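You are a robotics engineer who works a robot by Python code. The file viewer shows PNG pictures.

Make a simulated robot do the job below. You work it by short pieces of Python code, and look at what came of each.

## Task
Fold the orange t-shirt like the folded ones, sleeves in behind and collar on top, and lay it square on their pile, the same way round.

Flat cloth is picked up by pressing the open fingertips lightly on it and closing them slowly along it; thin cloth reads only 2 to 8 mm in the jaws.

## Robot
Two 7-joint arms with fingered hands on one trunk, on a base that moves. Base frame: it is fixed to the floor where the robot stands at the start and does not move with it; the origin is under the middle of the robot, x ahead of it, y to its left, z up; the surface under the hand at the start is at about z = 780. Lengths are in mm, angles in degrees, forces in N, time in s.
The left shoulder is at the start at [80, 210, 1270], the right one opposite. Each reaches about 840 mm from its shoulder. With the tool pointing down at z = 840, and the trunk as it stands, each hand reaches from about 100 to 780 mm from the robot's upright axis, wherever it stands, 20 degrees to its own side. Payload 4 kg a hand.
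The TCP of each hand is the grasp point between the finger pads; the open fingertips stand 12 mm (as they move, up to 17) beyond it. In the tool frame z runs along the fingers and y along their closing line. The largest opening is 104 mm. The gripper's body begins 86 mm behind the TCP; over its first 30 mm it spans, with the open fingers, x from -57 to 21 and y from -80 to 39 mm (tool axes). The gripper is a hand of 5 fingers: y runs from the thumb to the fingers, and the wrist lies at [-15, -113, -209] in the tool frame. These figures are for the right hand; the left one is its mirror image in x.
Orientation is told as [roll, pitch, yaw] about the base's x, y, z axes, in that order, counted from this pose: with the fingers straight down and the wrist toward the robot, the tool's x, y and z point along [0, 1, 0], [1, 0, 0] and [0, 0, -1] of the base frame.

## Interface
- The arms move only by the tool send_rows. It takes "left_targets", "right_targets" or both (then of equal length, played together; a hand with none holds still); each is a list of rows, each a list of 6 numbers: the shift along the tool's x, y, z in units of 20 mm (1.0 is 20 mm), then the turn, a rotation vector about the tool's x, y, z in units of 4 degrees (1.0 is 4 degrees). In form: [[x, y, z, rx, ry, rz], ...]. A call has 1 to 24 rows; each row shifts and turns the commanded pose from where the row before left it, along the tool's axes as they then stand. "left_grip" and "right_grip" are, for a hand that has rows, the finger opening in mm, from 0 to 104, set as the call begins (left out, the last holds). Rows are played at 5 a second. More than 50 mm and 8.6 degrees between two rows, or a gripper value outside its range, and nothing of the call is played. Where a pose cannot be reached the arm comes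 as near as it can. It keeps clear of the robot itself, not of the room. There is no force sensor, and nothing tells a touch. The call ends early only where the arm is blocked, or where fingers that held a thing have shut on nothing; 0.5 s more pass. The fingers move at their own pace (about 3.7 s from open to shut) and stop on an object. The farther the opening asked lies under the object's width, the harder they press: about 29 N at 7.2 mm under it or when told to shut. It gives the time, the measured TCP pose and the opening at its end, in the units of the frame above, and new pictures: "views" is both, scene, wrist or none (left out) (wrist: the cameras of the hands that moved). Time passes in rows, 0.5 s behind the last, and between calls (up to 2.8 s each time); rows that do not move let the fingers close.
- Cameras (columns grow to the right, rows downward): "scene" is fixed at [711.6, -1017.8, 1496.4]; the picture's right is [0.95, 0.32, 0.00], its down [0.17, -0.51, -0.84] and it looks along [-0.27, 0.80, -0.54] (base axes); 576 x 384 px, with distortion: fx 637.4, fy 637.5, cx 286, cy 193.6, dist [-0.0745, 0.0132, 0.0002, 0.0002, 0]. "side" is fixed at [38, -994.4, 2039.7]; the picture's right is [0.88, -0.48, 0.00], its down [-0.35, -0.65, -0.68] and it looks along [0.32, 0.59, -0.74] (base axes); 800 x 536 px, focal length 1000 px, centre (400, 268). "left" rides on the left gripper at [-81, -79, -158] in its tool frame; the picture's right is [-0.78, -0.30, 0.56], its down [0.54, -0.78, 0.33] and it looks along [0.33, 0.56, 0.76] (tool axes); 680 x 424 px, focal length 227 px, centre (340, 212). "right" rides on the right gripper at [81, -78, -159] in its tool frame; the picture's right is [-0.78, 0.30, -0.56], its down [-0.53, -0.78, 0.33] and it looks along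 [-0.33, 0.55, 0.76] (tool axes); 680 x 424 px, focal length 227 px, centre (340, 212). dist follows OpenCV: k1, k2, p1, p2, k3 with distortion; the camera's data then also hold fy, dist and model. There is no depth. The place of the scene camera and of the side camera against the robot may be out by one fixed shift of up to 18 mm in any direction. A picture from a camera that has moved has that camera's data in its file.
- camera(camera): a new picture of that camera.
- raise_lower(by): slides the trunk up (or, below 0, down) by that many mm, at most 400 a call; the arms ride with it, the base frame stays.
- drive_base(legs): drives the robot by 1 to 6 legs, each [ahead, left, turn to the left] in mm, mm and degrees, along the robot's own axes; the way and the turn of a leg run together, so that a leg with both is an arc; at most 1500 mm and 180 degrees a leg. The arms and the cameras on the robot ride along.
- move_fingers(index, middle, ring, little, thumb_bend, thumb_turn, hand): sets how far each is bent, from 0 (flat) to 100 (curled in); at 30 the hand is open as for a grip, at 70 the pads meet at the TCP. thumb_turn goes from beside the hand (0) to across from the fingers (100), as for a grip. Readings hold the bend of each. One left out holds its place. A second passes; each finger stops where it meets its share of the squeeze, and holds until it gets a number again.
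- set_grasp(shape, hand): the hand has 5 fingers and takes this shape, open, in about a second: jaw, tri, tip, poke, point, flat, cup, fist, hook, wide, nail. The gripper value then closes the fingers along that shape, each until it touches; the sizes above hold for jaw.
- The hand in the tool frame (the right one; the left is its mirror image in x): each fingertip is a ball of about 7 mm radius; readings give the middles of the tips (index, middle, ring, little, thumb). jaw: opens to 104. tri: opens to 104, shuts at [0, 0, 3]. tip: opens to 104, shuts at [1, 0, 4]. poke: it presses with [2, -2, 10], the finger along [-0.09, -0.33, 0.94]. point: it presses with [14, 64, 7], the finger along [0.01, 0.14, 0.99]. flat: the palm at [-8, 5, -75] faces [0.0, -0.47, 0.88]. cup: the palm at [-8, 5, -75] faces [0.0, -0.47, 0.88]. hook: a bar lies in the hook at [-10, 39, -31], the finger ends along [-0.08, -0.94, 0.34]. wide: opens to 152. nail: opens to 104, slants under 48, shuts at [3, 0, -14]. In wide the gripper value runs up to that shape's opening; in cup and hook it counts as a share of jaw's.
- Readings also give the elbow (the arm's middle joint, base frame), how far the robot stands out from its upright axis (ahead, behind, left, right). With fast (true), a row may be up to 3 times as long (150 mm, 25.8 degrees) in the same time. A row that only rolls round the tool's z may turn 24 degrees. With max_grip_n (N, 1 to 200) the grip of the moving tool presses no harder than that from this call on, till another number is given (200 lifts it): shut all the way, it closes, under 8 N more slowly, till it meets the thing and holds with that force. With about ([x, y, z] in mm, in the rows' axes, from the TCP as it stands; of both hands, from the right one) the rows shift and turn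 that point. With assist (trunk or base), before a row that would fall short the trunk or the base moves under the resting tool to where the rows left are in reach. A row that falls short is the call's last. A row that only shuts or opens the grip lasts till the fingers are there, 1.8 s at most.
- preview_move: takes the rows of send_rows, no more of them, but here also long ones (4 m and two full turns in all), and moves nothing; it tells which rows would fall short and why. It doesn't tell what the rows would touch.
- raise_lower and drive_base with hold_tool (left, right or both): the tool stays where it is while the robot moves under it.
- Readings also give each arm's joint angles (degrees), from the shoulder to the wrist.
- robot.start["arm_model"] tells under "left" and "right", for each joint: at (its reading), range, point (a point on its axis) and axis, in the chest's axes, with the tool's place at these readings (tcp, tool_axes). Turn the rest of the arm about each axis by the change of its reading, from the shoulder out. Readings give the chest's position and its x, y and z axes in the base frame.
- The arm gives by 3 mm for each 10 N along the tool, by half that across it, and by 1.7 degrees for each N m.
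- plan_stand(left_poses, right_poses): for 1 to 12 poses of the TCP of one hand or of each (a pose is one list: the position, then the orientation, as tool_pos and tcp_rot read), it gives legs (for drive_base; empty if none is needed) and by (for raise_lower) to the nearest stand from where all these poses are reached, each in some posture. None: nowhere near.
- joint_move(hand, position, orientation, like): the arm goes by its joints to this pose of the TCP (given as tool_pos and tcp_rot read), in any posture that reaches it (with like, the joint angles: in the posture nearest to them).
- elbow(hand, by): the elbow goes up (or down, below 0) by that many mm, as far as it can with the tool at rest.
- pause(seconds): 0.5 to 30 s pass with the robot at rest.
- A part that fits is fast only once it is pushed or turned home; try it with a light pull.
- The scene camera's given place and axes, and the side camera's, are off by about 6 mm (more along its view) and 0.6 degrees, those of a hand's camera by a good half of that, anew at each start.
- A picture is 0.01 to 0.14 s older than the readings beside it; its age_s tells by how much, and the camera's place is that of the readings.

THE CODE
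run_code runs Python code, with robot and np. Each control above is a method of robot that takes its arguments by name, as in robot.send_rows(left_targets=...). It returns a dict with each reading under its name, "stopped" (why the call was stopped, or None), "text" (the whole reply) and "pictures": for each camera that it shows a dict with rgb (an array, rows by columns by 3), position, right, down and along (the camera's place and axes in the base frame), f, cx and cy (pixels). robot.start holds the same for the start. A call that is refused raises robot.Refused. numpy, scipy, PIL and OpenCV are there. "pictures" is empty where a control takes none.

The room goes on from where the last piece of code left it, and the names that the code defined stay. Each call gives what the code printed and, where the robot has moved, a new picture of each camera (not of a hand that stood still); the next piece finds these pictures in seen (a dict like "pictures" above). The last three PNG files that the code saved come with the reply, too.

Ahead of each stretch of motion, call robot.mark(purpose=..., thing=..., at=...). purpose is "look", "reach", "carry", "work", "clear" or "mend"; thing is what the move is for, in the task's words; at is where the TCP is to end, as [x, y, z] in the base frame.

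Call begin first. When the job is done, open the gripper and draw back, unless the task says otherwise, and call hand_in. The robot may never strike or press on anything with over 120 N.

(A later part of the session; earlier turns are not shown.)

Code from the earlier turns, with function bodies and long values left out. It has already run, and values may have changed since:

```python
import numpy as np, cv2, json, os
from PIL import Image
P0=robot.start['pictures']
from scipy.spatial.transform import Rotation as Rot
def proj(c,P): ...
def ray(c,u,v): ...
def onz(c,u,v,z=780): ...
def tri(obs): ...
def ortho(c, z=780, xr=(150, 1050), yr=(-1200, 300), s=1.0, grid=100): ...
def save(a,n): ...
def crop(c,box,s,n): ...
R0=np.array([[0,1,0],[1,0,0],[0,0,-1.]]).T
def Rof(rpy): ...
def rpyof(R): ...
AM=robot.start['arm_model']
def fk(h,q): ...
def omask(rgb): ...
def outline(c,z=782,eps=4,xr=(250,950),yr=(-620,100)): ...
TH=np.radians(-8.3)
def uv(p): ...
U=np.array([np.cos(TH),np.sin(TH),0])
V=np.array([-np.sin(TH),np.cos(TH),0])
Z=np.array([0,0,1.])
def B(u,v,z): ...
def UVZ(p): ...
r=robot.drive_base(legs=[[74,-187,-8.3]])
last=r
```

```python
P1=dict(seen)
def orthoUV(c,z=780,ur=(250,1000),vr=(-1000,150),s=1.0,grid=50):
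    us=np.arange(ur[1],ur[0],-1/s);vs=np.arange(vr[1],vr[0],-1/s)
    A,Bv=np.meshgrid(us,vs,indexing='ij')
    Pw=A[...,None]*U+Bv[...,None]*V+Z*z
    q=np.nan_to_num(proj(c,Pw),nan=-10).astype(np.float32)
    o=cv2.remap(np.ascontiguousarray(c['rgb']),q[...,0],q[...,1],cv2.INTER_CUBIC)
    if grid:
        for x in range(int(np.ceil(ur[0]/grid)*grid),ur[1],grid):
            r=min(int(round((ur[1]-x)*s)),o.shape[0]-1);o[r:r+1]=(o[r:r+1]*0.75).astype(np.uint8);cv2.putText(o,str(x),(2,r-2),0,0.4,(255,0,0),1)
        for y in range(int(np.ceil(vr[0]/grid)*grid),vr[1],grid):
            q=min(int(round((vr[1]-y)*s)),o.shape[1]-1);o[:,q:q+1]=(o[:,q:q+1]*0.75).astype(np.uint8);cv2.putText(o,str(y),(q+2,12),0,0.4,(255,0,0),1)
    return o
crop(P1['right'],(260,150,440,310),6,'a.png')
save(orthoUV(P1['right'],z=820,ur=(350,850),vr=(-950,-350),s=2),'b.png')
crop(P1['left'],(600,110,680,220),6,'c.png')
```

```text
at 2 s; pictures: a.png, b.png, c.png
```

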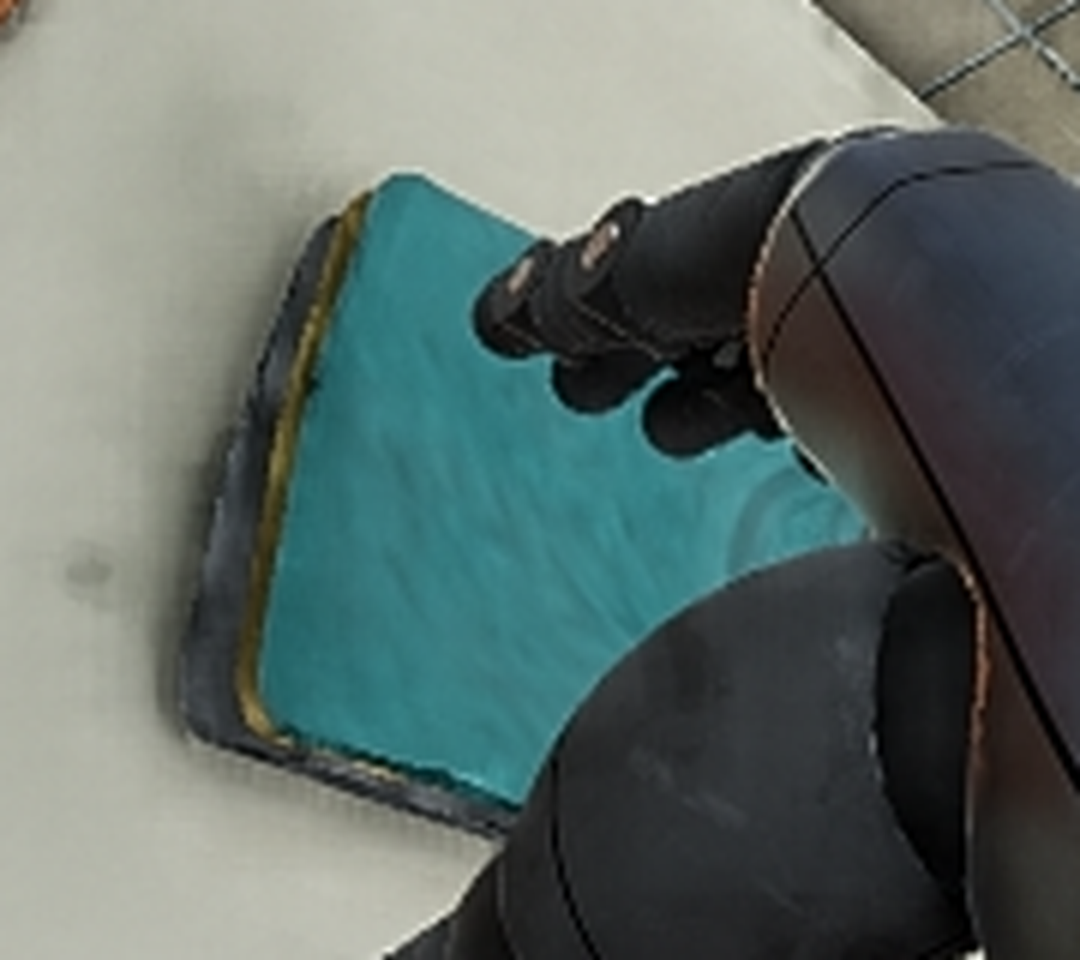

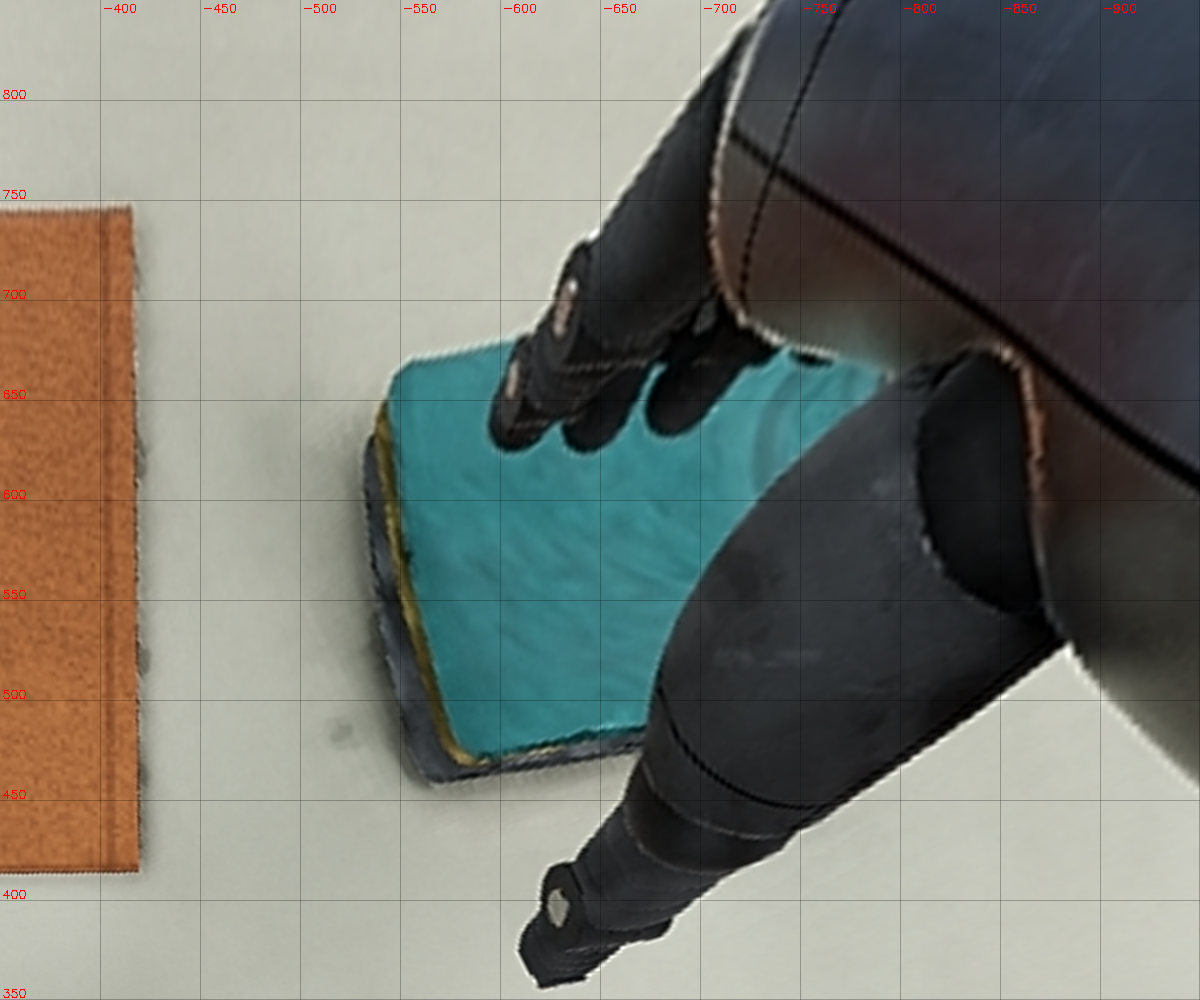

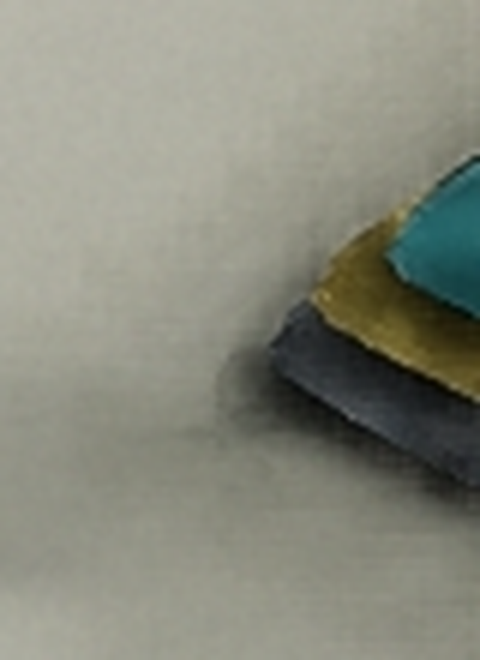

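```python
from scipy.optimize import least_squares
feat={'kt':(612,-28),'kb':(614,-141),'kl':(564,-68),'kr':(664,-68),'kc':(613,-68),'tail':(604,-192),'nN':(557,73),'nF':(675,73),'apF':(801,-137),'apN':(432,-135),'sF1':(897,-48),'sF2':(840,-144),'sN1':(335,-48),'sN2':(394,-146),'hF':(802,-426),'hN':(434,-426)}
ref=P1['side']
def patch(c,u,v,h,z=782): 
    o=orthoUV(c,z=z,ur=(u-h,u+h),vr=(v-h,v+h),s=1,grid=0).astype(np.float32)
    return o
def feat_im(o):
    s=o.sum(2)+1; return np.dstack([(o[...,0]-o[...,2])/s,(o[...,1]-o[...,0])/s]).astype(np.float32)
views={'side':P1['side'],'scene':P1['scene'],'r0':P0['right'],'l0':P0['left'],'r1':P1['right'],'l1':P1['left']}
obs=[]
for n,(u,v) in feat.items():
    rc=P1['side'] if n!='hN' else P1['right']
    T=feat_im(patch(rc,u,v,22)); row=[]
    for k,c in views.items():
        I=patch(c,u,v,52)
        if (I[30:-30,30:-30].sum(2)==0).mean()>0.02: continue
        m=cv2.matchTemplate(feat_im(I),T,cv2.TM_CCOEFF_NORMED);_,mx,_,(j,i)=cv2.minMaxLoc(m)
        if mx<0.9 or not(0<i<60 and 0<j<60): continue
        di=0.5*(m[i-1,j]-m[i+1,j])/(m[i-1,j]-2*m[i,j]+m[i+1,j]);dj=0.5*(m[i,j-1]-m[i,j+1])/(m[i,j-1]-2*m[i,j]+m[i,j+1])
        uu,vv=u-(i+di-30),v-(j+dj-30)
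        obs.append((n,k,proj(c,B(uu,vv,782))));row.append((k,round(uu-u,1),round(vv-v,1),round(mx,2)))
    print(n,[(a,float(b),float(c_),d) for a,b,c_,d in row])
save(orthoUV(P1['side'],z=782,ur=(280,950),vr=(-480,130),s=1.6),'a.png')
```

```text
kt [('side', -0.0, -0.0, 1.0), ('scene', 8.399999618530273, 16.399999618530273, 0.99), ('r0', -15.699999809265137, 10.100000381469727, 1.0), ('l0', -2.799999952316284, -0.20000000298023224, 1.0)]
kb [('side', -0.0, 0.0, 1.0), ('scene', 8.399999618530273, 13.899999618530273, 0.99), ('r0', -15.300000190734863, 9.199999809265137, 0.99), ('l0', -3.0999999046325684, -2.0, 1.0), ('r1', -15.5, 15.100000381469727, 0.99), ('l1', -3.9000000953674316, 3.5999999046325684, 1.0)]
kl [('side', 0.0, 0.0, 1.0), ('scene', 7.300000190734863, 15.699999809265137, 0.99), ('r0', -15.800000190734863, 9.899999618530273, 1.0), ('l0', -3.5999999046325684, -0.6000000238418579, 1.0), ('l1', -4.300000190734863, 4.699999809265137, 1.0)]
kr [('side', -0.0, 0.0, 1.0), ('scene', 9.699999809265137, 15.199999809265137, 0.99), ('r0', -15.5, 9.699999809265137, 1.0), ('l0', -2.0, -1.0, 1.0)]
kc [('side', 0.0, -0.0, 1.0), ('scene', 8.600000381469727, 14.899999618530273, 0.98), ('r0', -15.600000381469727, 9.899999618530273, 1.0), ('l0', -2.799999952316284, -0.800000011920929, 1.0)]
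tail [('side', 0.0, 0.0, 1.0), ('scene', 7.800000190734863, 13.100000381469727, 0.96), ('r0', -15.199999809265137, 9.100000381469727, 0.98), ('l0', -3.0, -2.4000000953674316, 0.98), ('r1', -15.100000381469727, 14.899999618530273, 0.99), ('l1', -4.099999904632568, 3.0999999046325684, 0.99)]
nN [('side', 0.0, -0.0, 1.0), ('scene', 10.800000190734863, 15.199999809265137, 0.98), ('r0', -17.0, 11.300000190734863, 0.99), ('l0', -3.200000047683716, 2.299999952316284, 0.99), ('l1', -3.200000047683716, 6.099999904632568, 1.0)]
nF [('side', 0.0, -0.0, 1.0), ('scene', 11.300000190734863, 16.200000762939453, 0.98), ('r0', -17.100000381469727, 10.800000190734863, 0.99), ('l0', -1.100000023841858, 1.7999999523162842, 0.99), ('l1', -3.4000000953674316, 5.900000095367432, 0.93)]
apF [('side', 0.0, -0.0, 1.0), ('scene', 11.800000190734863, 13.600000381469727, 0.98), ('r0', -18.100000381469727, 11.300000190734863, 0.97), ('l0', -1.399999976158142, -1.0, 0.98), ('r1', -16.399999618530273, 14.600000381469727, 0.97), ('l1', -1.899999976158142, 3.700000047683716, 0.99)]
apN [('side', -0.0, -0.0, 1.0), ('scene', 8.300000190734863, 11.800000190734863, 0.96), ('r0', -16.100000381469727, 9.5, 0.98), ('l0', -5.400000095367432, 0.10000000149011612, 0.98)]
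sF1 [('side', -0.0, 0.0, 1.0), ('scene', 14.699999809265137, 15.800000190734863, 0.98), ('r0', -17.100000381469727, 8.699999809265137, 0.99), ('l0', 1.2000000476837158, -1.600000023841858, 0.99), ('l1', -0.5, 3.200000047683716, 0.99)]
sF2 [('side', -0.0, 0.0, 1.0), ('scene', 13.0, 13.5, 0.96), ('r0', -14.600000381469727, 10.199999809265137, 0.99), ('l0', 1.2000000476837158, -2.299999952316284, 0.99), ('r1', -14.800000190734863, 13.800000190734863, 0.97), ('l1', -0.6000000238418579, 3.200000047683716, 0.99)]
sN1 [('side', 0.0, 0.0, 1.0), ('scene', 9.0, 13.0, 0.98), ('r0', -17.799999237060547, 10.600000381469727, 0.99)]
sN2 [('side', 0.0, -0.0, 1.0), ('scene', 9.100000381469727, 12.699999809265137, 0.9), ('r0', -16.799999237060547, 9.199999809265137, 0.94), ('l0', -5.699999809265137, -0.6000000238418579, 0.92)]
hF [('side', 0.0, 0.0, 1.0), ('r0', -17.700000762939453, 28.399999618530273, 0.92), ('r1', -16.200000762939453, 14.899999618530273, 0.96), ('l1', -2.5999999046325684, 0.4000000059604645, 0.97)]
hN [('r0', 1.0, -5.300000190734863, 0.99), ('r1', 0.0, 0.0, 1.0)]
at 2 s; pictures: a.png
```

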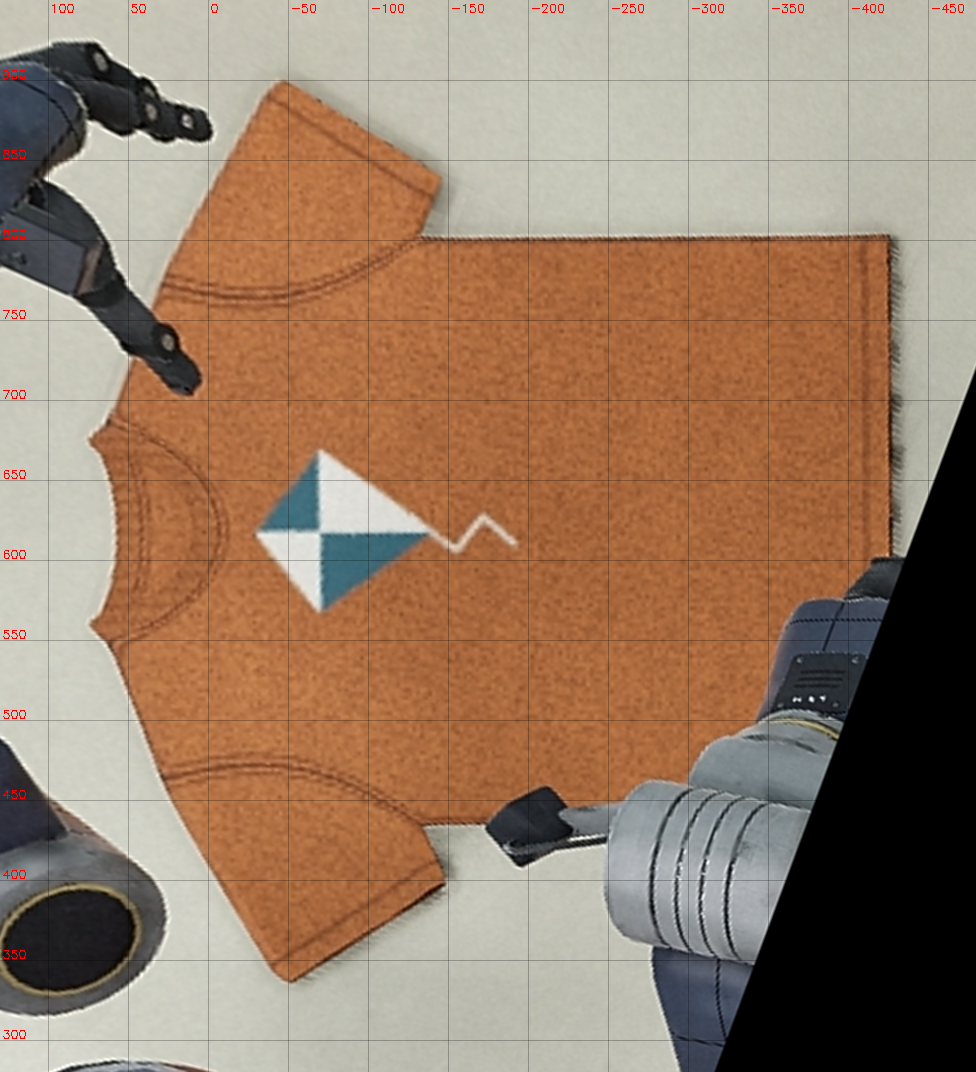

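```python
from scipy.spatial.transform import Slerp
from scipy.interpolate import CubicSpline, PchipInterpolator
THd=np.degrees(TH)
def RU(yaw=0,pitch=0,roll=0):
    # pitch>0: fingers point away along the hand's own forward direction; yaw about z, relative to the table frame
    return Rot.from_euler('z',THd+yaw,degrees=True).as_matrix()@Rot.from_euler('y',-pitch,degrees=True).as_matrix()@Rot.from_euler('x',roll,degrees=True).as_matrix()@R0
def meas(h,r=None):
    r=r or last; return np.array(r[h+'_tool_pos'],float),Rof(r[h+'_tcp_rot'])
CMD={}
def sync(hs=('left','right')):
    for h in hs: CMD[h]=meas(h)
def rows_of(start,poses):
    p,R=start;out=[]
    for q,Q in poses:
        out.append(list(R.T@(q-p)/20)+list(np.degrees(Rot.from_matrix(R.T@Q).as_rotvec())/4));p,R=q,Q
    return [[float(x) for x in r] for r in out]
def ease(n,a=0.25):
    t=(np.arange(n*50)+0.5)/(n*50)
    w=np.ones_like(t) if a==0 else np.minimum(1,np.minimum(t,1-t)/a)
    s=np.cumsum(w);s/=s[-1];return s[49::50]
def path(start,wps,n,a=0.25,knots=None):
    ps=np.array([start[0]]+[w[0] for w in wps]);Rs=Rot.from_matrix([start[1]]+[w[1] for w in wps])
    if knots is None:
        d=np.linalg.norm(np.diff(ps,axis=0),axis=1)+3*np.degrees((Rs[:-1].inv()*Rs[1:]).magnitude())+1e-3
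        knots=np.r_[0,np.cumsum(d)]/d.sum()
    knots=np.array(knots,float);knots[-1]=1
    s=np.clip(ease(n,a),0,1)
    return list(zip(PchipInterpolator(knots,ps)(s),Slerp(knots,Rs)(s).as_matrix()))
def show(r):
    print('t',r['t'],'stopped',r['stopped'])
    for h in ('left','right'):
        p,R=meas(h,r)
        e=UVZ(p-CMD[h][0]).round(1) if h in CMD else None
        print(h,'uvz',UVZ(p).round(1),'err',e,'rot',r[h+'_tcp_rot'],'w',r[h+'_gripper_width'],'q',r[h+'_joint angles'],'elbow',UVZ(r[h+'_elbow']).round())
        print('   tips',r[h+'_fingertips'],'bend',r[h+'_bend'])
    print('chest',UVZ(r['chest position']).round(1))
def play(L=None,Rr=None,lg=None,rg=None,preview=False,**kw):
    global last
    a={}
    if L is not None: a['left_targets']=rows_of(CMD['left'],L)
    if Rr is not None: a['right_targets']=rows_of(CMD['right'],Rr)
    for k,v in a.items():
        v=np.array(v);print(k,len(v),'rows, max step',round(np.linalg.norm(v[:,:3],axis=1).max()*20,1),'mm',round(np.linalg.norm(v[:,3:],axis=1).max()*4,1),'deg')
    if preview:
        r=robot.preview_move(**a);print(r['text']);return r
    if lg is not None:a['left_grip']=lg
    if rg is not None:a['right_grip']=rg
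    r=robot.send_rows(**a,**kw);last=r
    if L is not None: CMD['left']=L[-1]
    if Rr is not None: CMD['right']=Rr[-1]
    show(r)
    if r['stopped']: print(r['text'])
    return r
sync()
L=path(CMD['left'],[(B(690,-30,960),RU()),(B(712,30,850),RU())],12)
Rr=path(CMD['right'],[(B(660,-420,930),RU()),(B(712,-396,850),RU())],12)
play(L,Rr,preview=True)
robot.mark(purpose='reach',thing='orange t-shirt',at=B(712,30,850).round().tolist())
r=play(L,Rr,46,46)
```

```text
left_targets 12 rows, max step 41.4 mm 0.1 deg
right_targets 12 rows, max step 44.0 mm 0.1 deg
every row is in reach
left fingertips at the last pose, as now bent (base frame): [[765.0, -86.0, 847.0], [768.0, -70.0, 846.0], [772.0, -53.0, 850.0], [771.0, -38.0, 869.0], [650.0, -64.0, 848.0]]
right fingertips at the last pose, as now bent (base frame): [[705.0, -496.0, 848.0], [703.0, -513.0, 847.0], [701.0, -530.0, 851.0], [697.0, -544.0, 870.0], [588.0, -485.0, 849.0]]
left_targets 12 rows, max step 41.4 mm 0.1 deg
right_targets 12 rows, max step 44.0 mm 0.1 deg
t 5.8 stopped None
left uvz [711.8  31.2 851. ] err [-0.2  1.2  1. ] rot [0.1, 0.1, -8.1] w 45.6 q [-14.1, 32.4, 26.6, 67.5, -6.7, -60.4, -12.2] elbow [ 306.  -14. 1007.]
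   tips [[-5.5, 29.6, 4.3], [11.2, 29.6, 4.5], [27.1, 31.6, -0.3], [43.2, 32.8, -12.5], [1.2, -30.6, 2.9]] bend [52.0, 53.0, 52.0, 52.0, 52.0, 100.0]
right uvz [ 710.8 -395.3  850.8] err [-1.2  0.7  0.8] rot [0.2, 0.1, -8.2] w 44.2 q [34.9, 40.4, -58.0, 68.1, 21.2, -56.7, 20.8] elbow [ 312. -510. 1035.]
   tips [[6.2, 30.9, 4.4], [-10.0, 30.0, 4.6], [-26.5, 31.3, 0.0], [-43.0, 32.8, -11.9], [0.1, -29.5, 3.0]] bend [52.0, 52.0, 52.0, 52.0, 53.0, 100.0]
chest [  91.5 -181.6 1270. ]
at 6 s; pictures: scene, right, left, side
```

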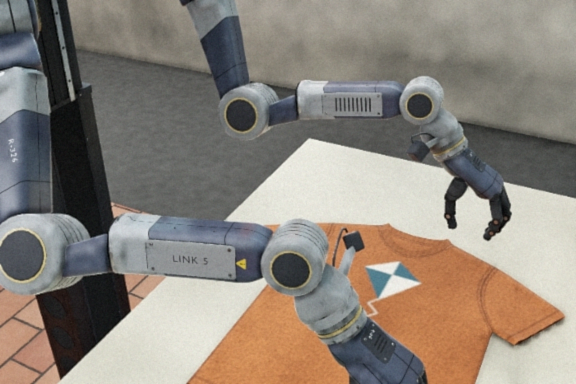

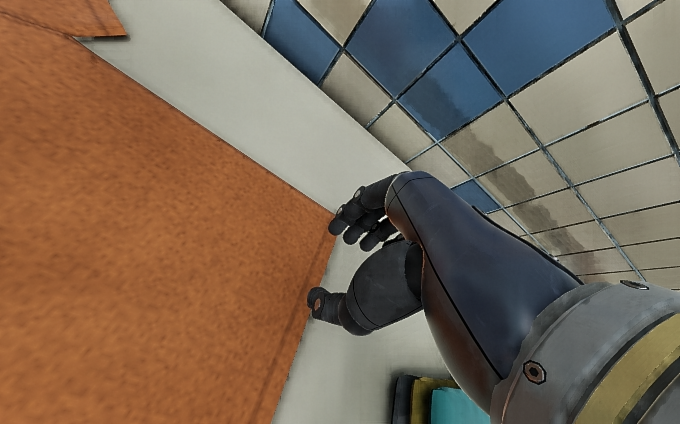

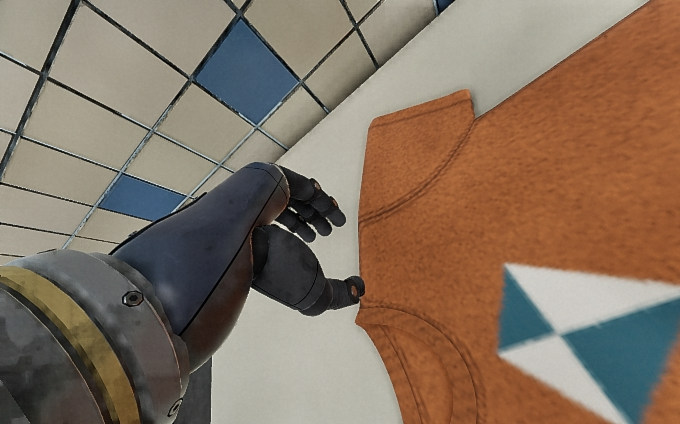

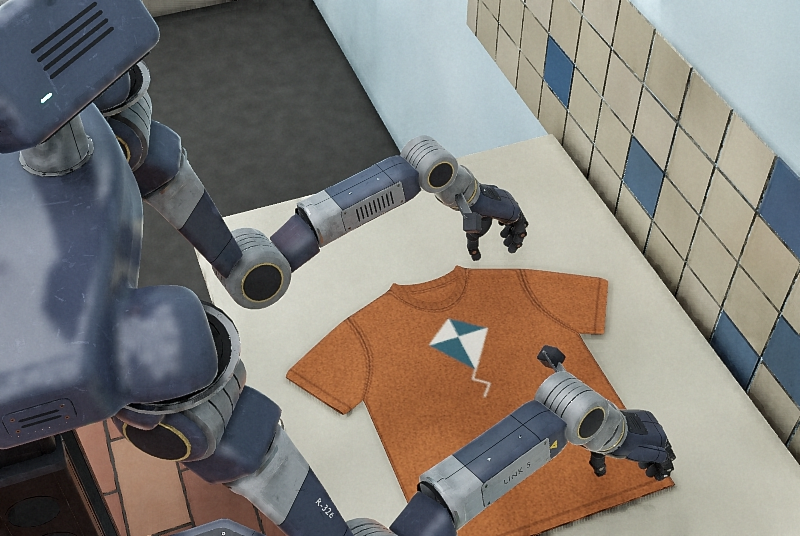

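```python
P2=dict(seen);S2=last
def tips(h,r=None):
    r=r or last;p,R=meas(h,r);return p+np.array(r[h+'_fingertips'])@R.T
def marked(c,pts,box,s,n=None):
    im=np.array(Image.fromarray(c['rgb']).crop(box).resize((int((box[2]-box[0])*s),int((box[3]-box[1])*s)),Image.LANCZOS))
    for p in pts:
        q=proj(c,p)
        if not np.isfinite(q).all(): continue
        rad=7*c['f']/((p-c['position'])@c['along'])*s
        cv2.circle(im,(int((q[0]-box[0]+.5)*s),int((q[1]-box[1]+.5)*s)),int(rad),(0,255,0),1)
    if n: save(im,n)
    return im
a=marked(P2['right'],tips('right'),(280,170,420,340),4);b=marked(P2['left'],tips('left'),(260,170,400,340),4)
save(np.hstack([a,b]),'a.png')
a=marked(P2['side'],tips('left'),(450,190,550,280),6);b=marked(P2['side'],tips('right'),(580,400,680,490),6);c=marked(P2['scene'],tips('left'),(425,170,525,260),6)
save(np.hstack([a,b,c]),'b.png')
crop(P2['right'],(40,0,200,100),6,'c.png')
```

```text
at 6 s; pictures: a.png, b.png, c.png
```

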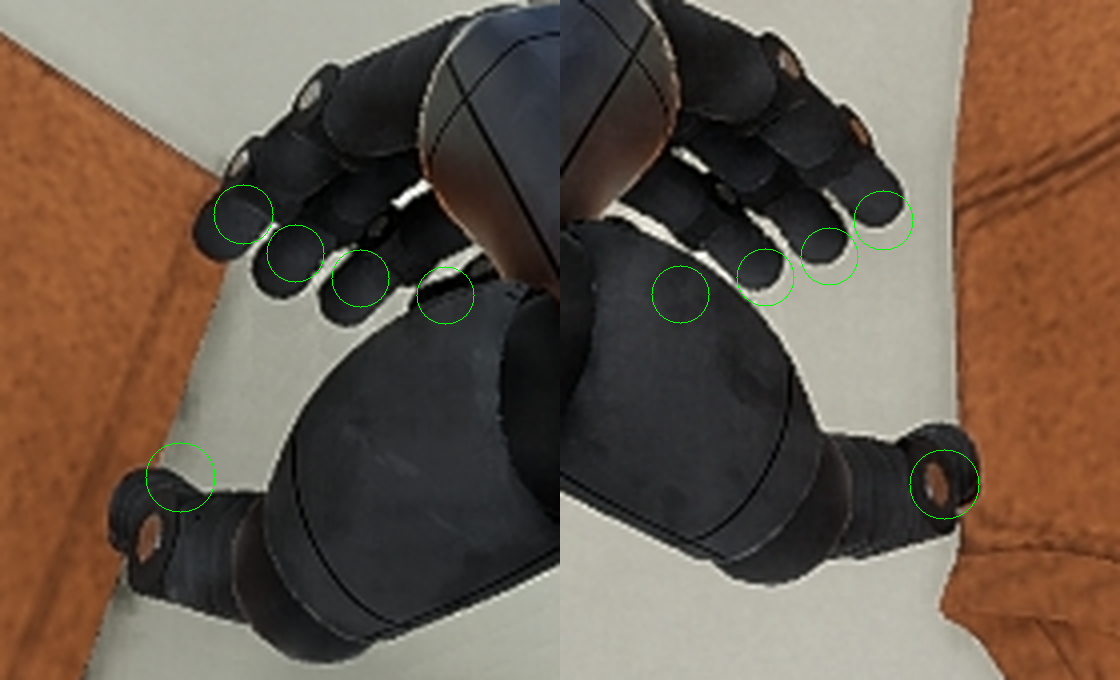

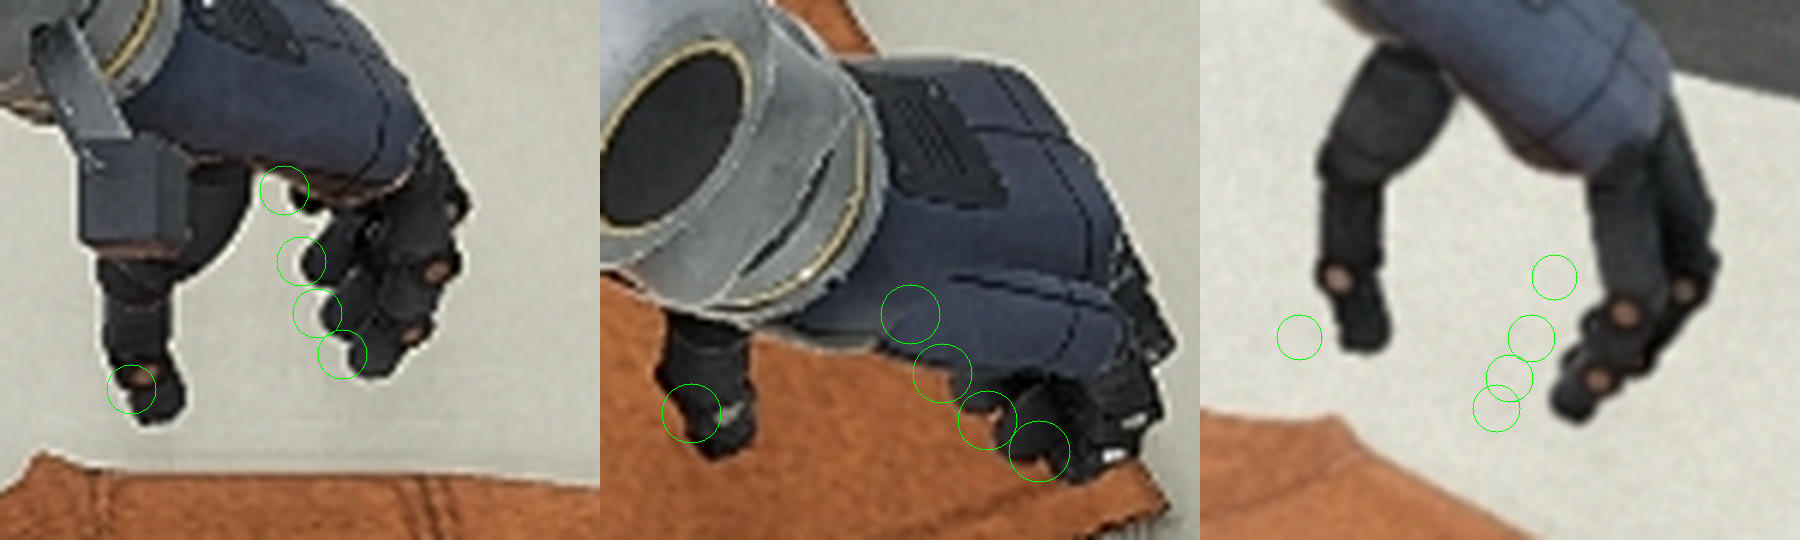

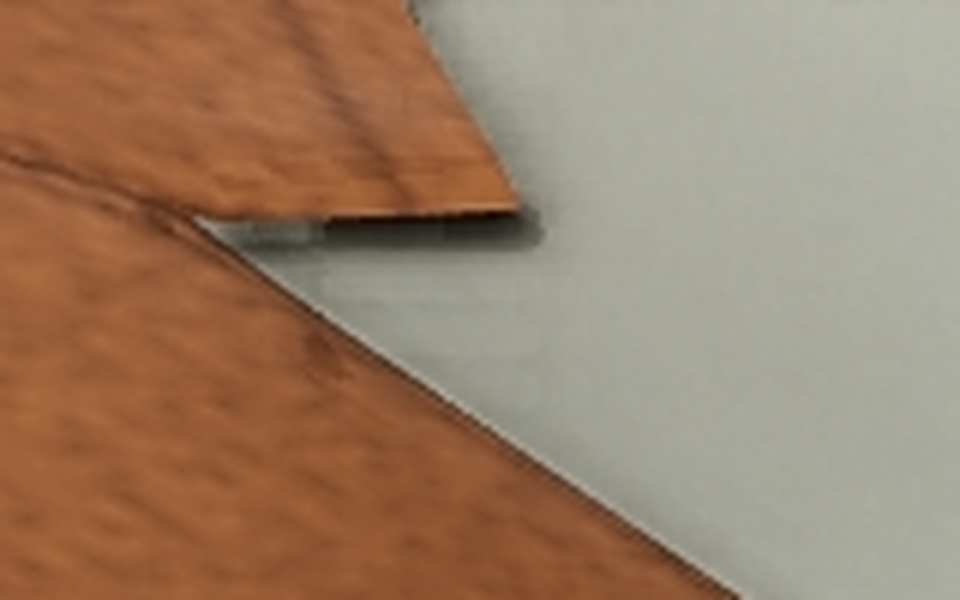

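```python
views.update({'r2':P2['right'],'l2':P2['left']})
obs=[o for o in obs if not(o[0]=='hF' and o[1]=='r0') and o[1] not in('r2','l2')]
for n,(u,v) in feat.items():
    if n=='hN':continue
    T=feat_im(patch(P1['side'],u,v,22))
    for k in('r2','l2'):
        c=views[k];I=patch(c,u,v,52)
        if (I[30:-30,30:-30].sum(2)==0).mean()>0.1: continue
        m=cv2.matchTemplate(feat_im(I),T,cv2.TM_CCOEFF_NORMED);_,mx,_,(j,i)=cv2.minMaxLoc(m)
        if mx<0.93 or not(0<i<60 and 0<j<60): continue
        di=0.5*(m[i-1,j]-m[i+1,j])/(m[i-1,j]-2*m[i,j]+m[i+1,j]);dj=0.5*(m[i,j-1]-m[i,j+1])/(m[i,j-1]-2*m[i,j]+m[i,j+1])
        uu,vv=u-(i+di-30),v-(j+dj-30);obs.append((n,k,proj(c,B(uu,vv,782))));print(n,k,round(float(uu-u),1),round(float(vv-v),1),round(mx,2))
def px(o,s,x,y): return np.array([o[0]+x/s-.5,o[1]+y/s-.5])
tl,tr=tips('left',S2),tips('right',S2)
known=[('r2',tr[0],px((280,170),4,222,233)),('r2',tr[1],px((280,170),4,282,270)),('r2',tr[2],px((280,170),4,347,298)),('r2',tr[4],px((280,170),4,143,503)),
('l2',tl[0],px((260,170),4,319,200)),('l2',tl[1],px((260,170),4,262,237)),('l2',tl[2],px((260,170),4,200,263)),('l2',tl[4],px((260,170),4,382,456)),
('side',tl[0],px((450,190),6,372,355)),('side',tl[1],px((450,190),6,345,313)),('side',tl[2],px((450,190),6,326,260)),('side',tl[4],px((450,190),6,160,400)),('side',tr[4],px((580,400),6,122,432)),
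('scene',tl[4],px((425,170),6,165,330)),('scene',tl[0],px((425,170),6,373,400))]
camname=lambda k:{'r':'right','l':'left'}[k[0]] if k not in('side','scene') else k
def corr(c,x,shift=None):
    M=np.array([c['right'],c['down'],c['along']]).T
    M2=M@Rot.from_rotvec(np.radians(x[3:6])).as_matrix()
    d=dict(c);d['position']=c['position']+M@x[:3]+(0 if shift is None else shift);d['right'],d['down'],d['along']=M2.T;return d
names=list(feat);CN=['side','scene','right','left']
def unpack(x): return {n:x[6*i:6*i+6] for i,n in enumerate(CN)},x[24:26],x[26],x[27:].reshape(-1,2)
def res(x):
    cx,sh,z,pt=unpack(x);out=[]
    cs={k:corr(c,cx[camname(k)],np.r_[sh,0] if k[1]=='0' else None) for k,c in views.items()}
    for n,k,q in obs: out+=list((proj(cs[k],B(*pt[names.index(n)],z))-q)/0.5)
    for k,p,q in known: out+=list((proj(cs[k],p)-q)/1.2)
    for n in CN:
        s=(12,0.6) if n in('side','scene') else (3.5,0.4)
        out+=list(cx[n][:3]/s[0])+list(cx[n][3:]/s[1])
    out+=list(sh/6)+[(z-783)/10]
    return np.array(out)
x0=np.r_[np.zeros(26),783,np.array([feat[n] for n in names],float).ravel()]
sol=least_squares(res,x0,loss='soft_l1');CX,sh,zc,pt=unpack(sol.x)
print({k:v.round(2) for k,v in CX.items()},sh,zc,np.sqrt(np.mean(sol.fun**2)))
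print('sd z',np.sqrt(np.linalg.inv(sol.jac.T@sol.jac)[26,26]))
def C(name,pics=None): return corr((pics or seen)[name],CX[name])
save(orthoUV(C('side',P1),z=zc,ur=(280,950),vr=(-480,130),s=1.6),'a.png')
save(orthoUV(C('left',P2),z=zc,ur=(580,920),vr=(-200,130),s=2.5),'b.png')
save(orthoUV(C('right',P2),z=zc,ur=(560,900),vr=(-480,-100),s=2.5),'c.png')
```

```text
kt l2 -5.8 1.2 0.99
kr l2 -4.5 -0.3 0.99
kc l2 -6.0 0.0 0.99
nF l2 -3.2 4.8 0.98
apF r2 -12.1 13.5 0.96
apF l2 -1.1 -1.9 0.98
sF1 l2 3.3 -1.3 0.99
sF2 r2 -11.5 12.0 0.94
sF2 l2 2.6 -3.6 0.99
hF r2 -12.6 20.4 0.93
{'side': array([ -8.81, -10.59,   2.94,  -0.31,   0.06,   0.03]), 'scene': array([ 1.  ,  7.12, 11.01,  0.31, -0.84,  0.33]), 'right': array([ 2.04, -2.17,  6.96,  0.1 ,  0.76,  0.24]), 'left': array([ 0.82,  4.87,  4.56, -0.01, -0.01, -0.14])} [0.10572274 1.16748343] 783.4719861351208 1.1489441362287918
sd z 1.2776753675442838
at 6 s; pictures: a.png, b.png, c.png
```

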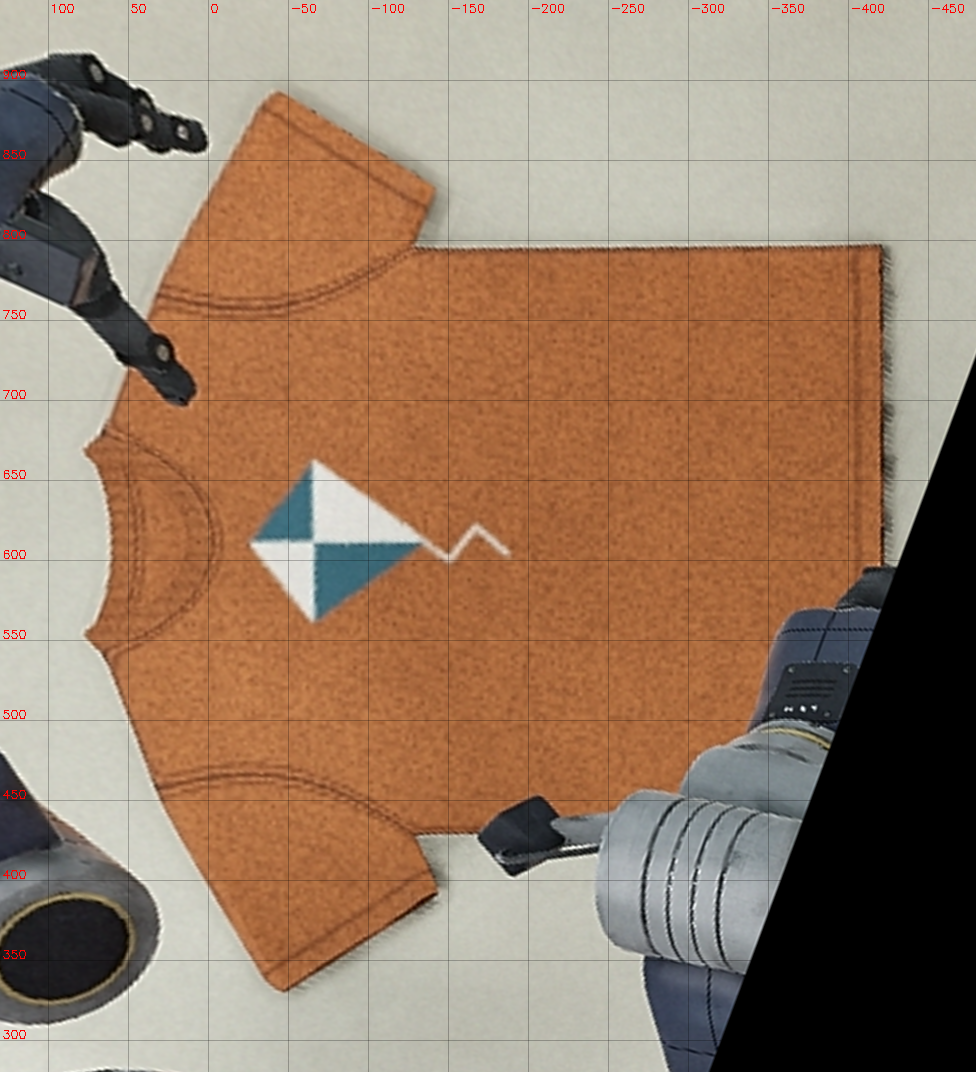

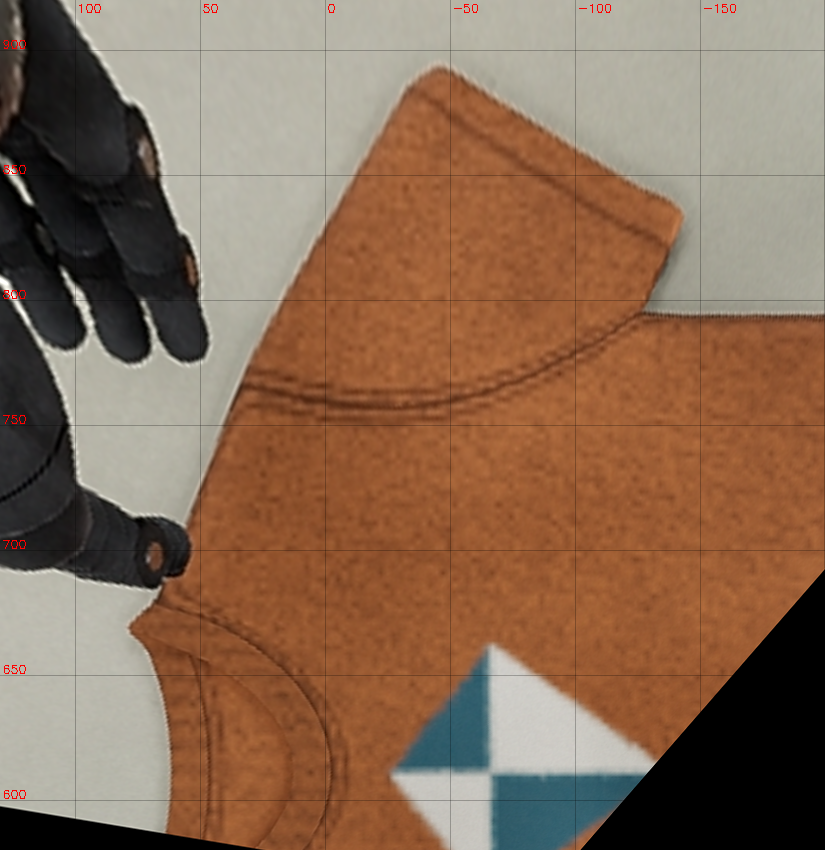

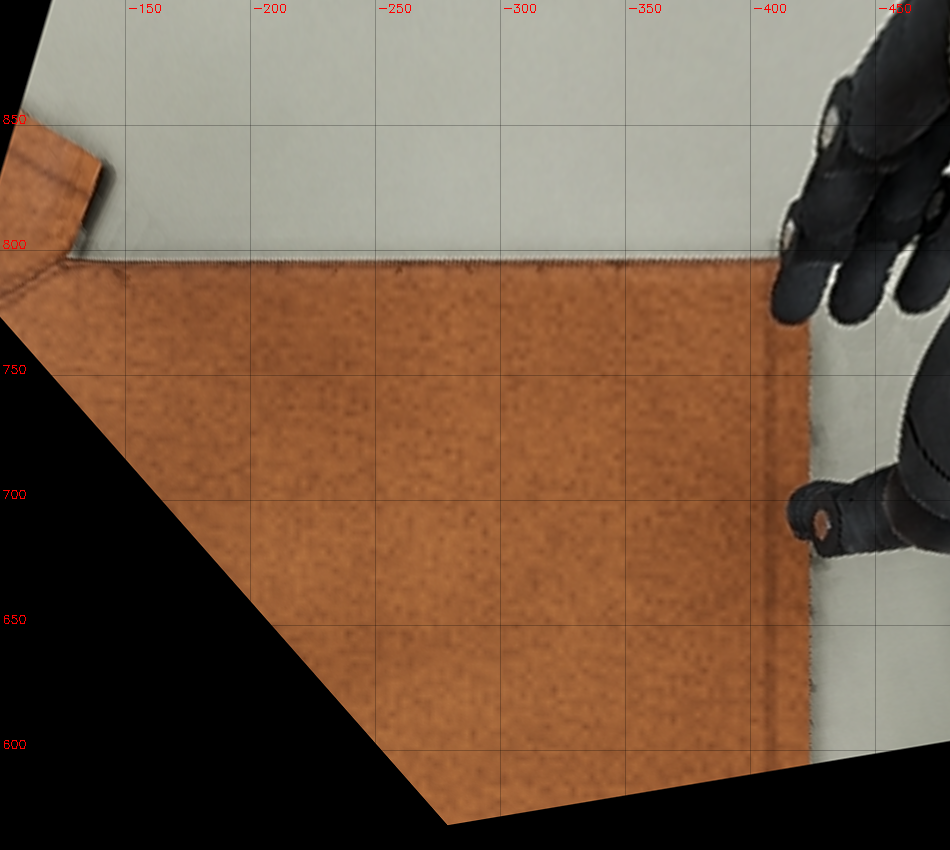

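```python
def cr(c,box,s): 
    im=Image.fromarray(c['rgb']).crop(box);return np.array(im.resize((int(im.width*s),int(im.height*s)),Image.BICUBIC))
def avg(name,n=6):
    ims=[robot.camera(camera=name)['pictures'][name] for _ in range(n)]
    d=dict(ims[0]);d['rgb']=np.mean([i['rgb'] for i in ims],0).astype(np.uint8);return d
sc=avg('scene',3)
save(np.vstack([cr(sc,(470,295,576,355),10),cr(P0['right'],(70,180,176,240),10)]),'a.png')
save(np.vstack([cr(P1['side'],(570,470,690,530),10),cr(P1['side'],(270,365,390,425),10)]),'b.png')
save(np.hstack([cr(P2['left'],(340,280,500,424),5),cr(P2['right'],(230,280,330,424),5)]),'c.png')
```

```text
at 6 s; pictures: a.png, b.png, c.png
```

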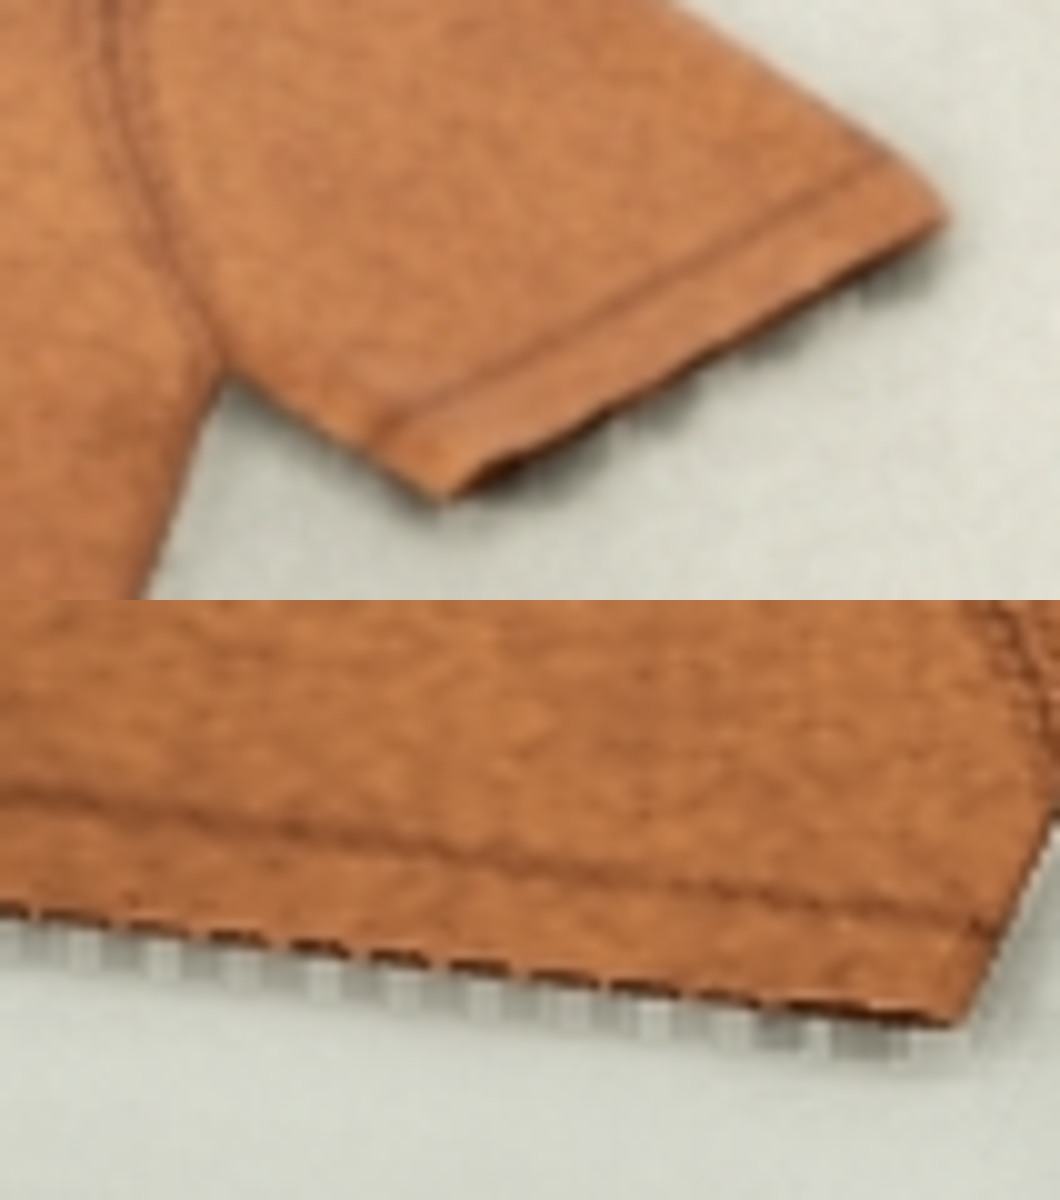

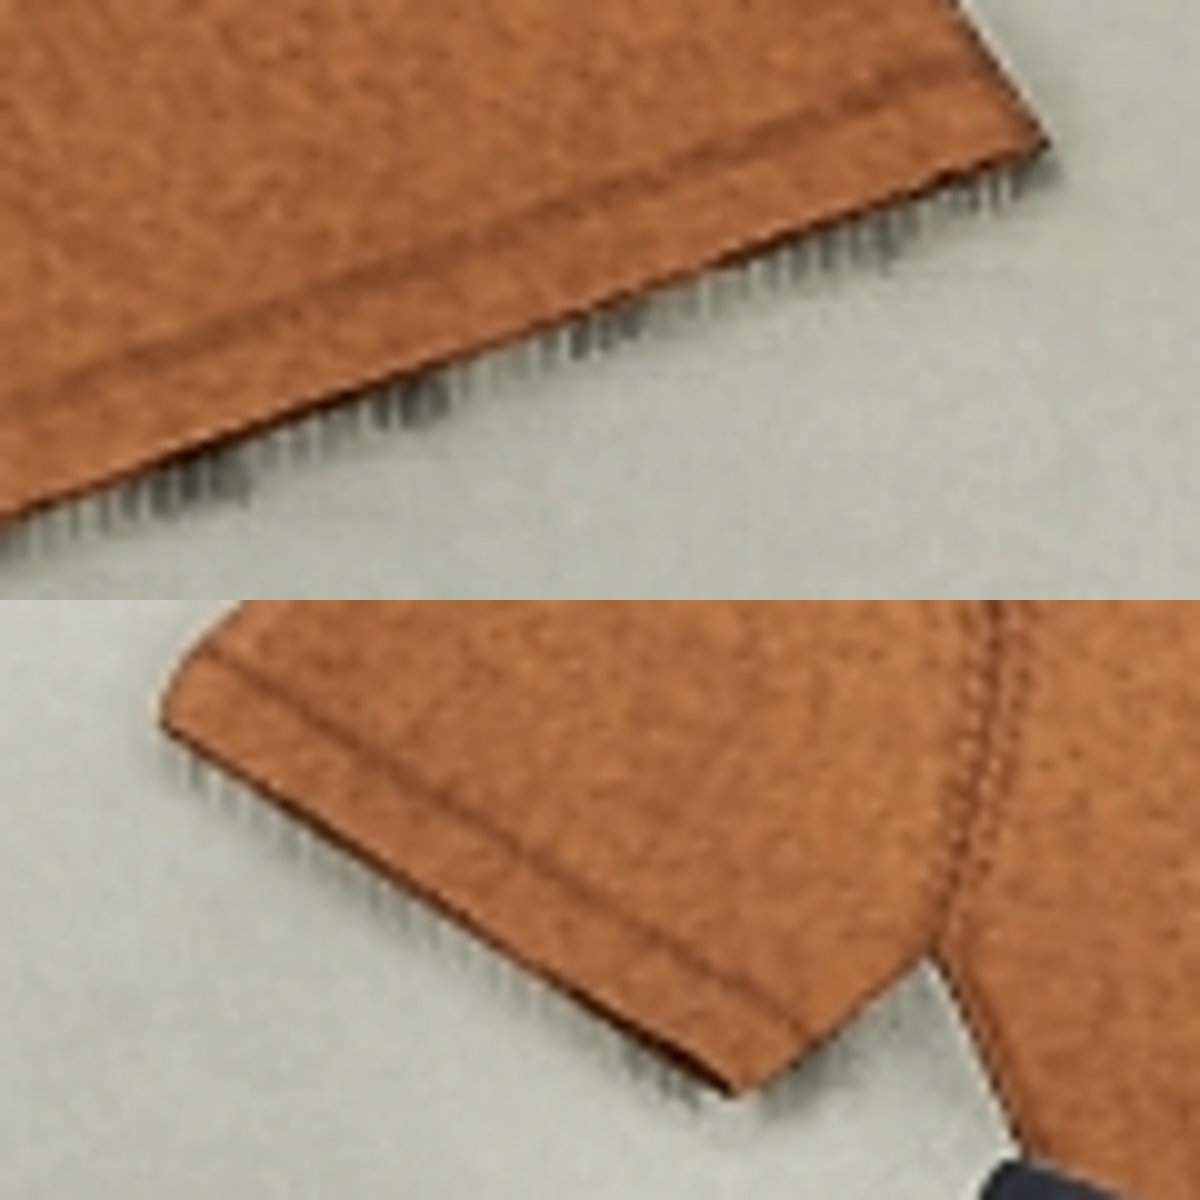

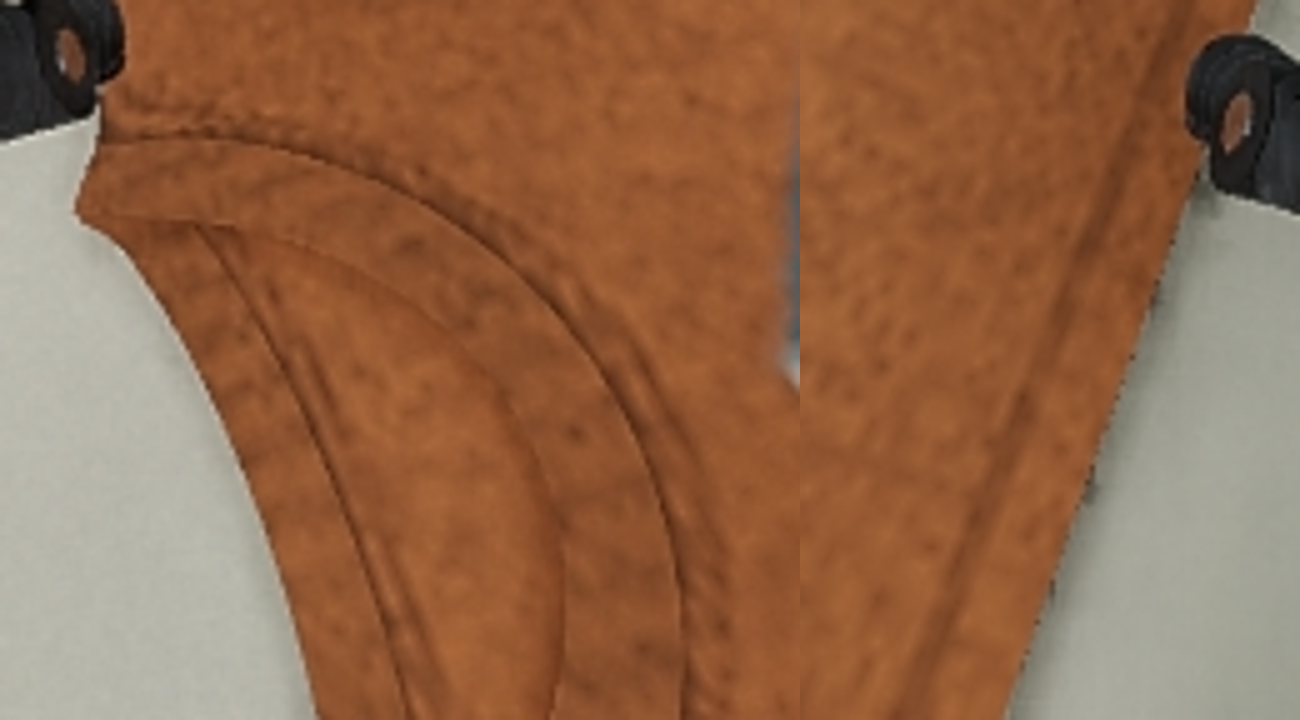

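```python
cr1=C('right',P1);cl1=C('left',P1);cr2=C('right',P2);cr0=C('right',P0)
save(np.hstack([cr(P2['right'],(380,360,500,424),7)[:440],cr(P0['right'],(380,295,450,359),7)[:440]]),'a.png')
ims=[]
for z in (825,840):
    ims.append(np.hstack([orthoUV(c,z=z,ur=(430,730),vr=(-680,-480),s=1.7) for c in (cr1,cl1,cr2,cr0)]))
save(np.vstack(ims),'b.png')
```

```text
at 6 s; pictures: a.png, b.png
```

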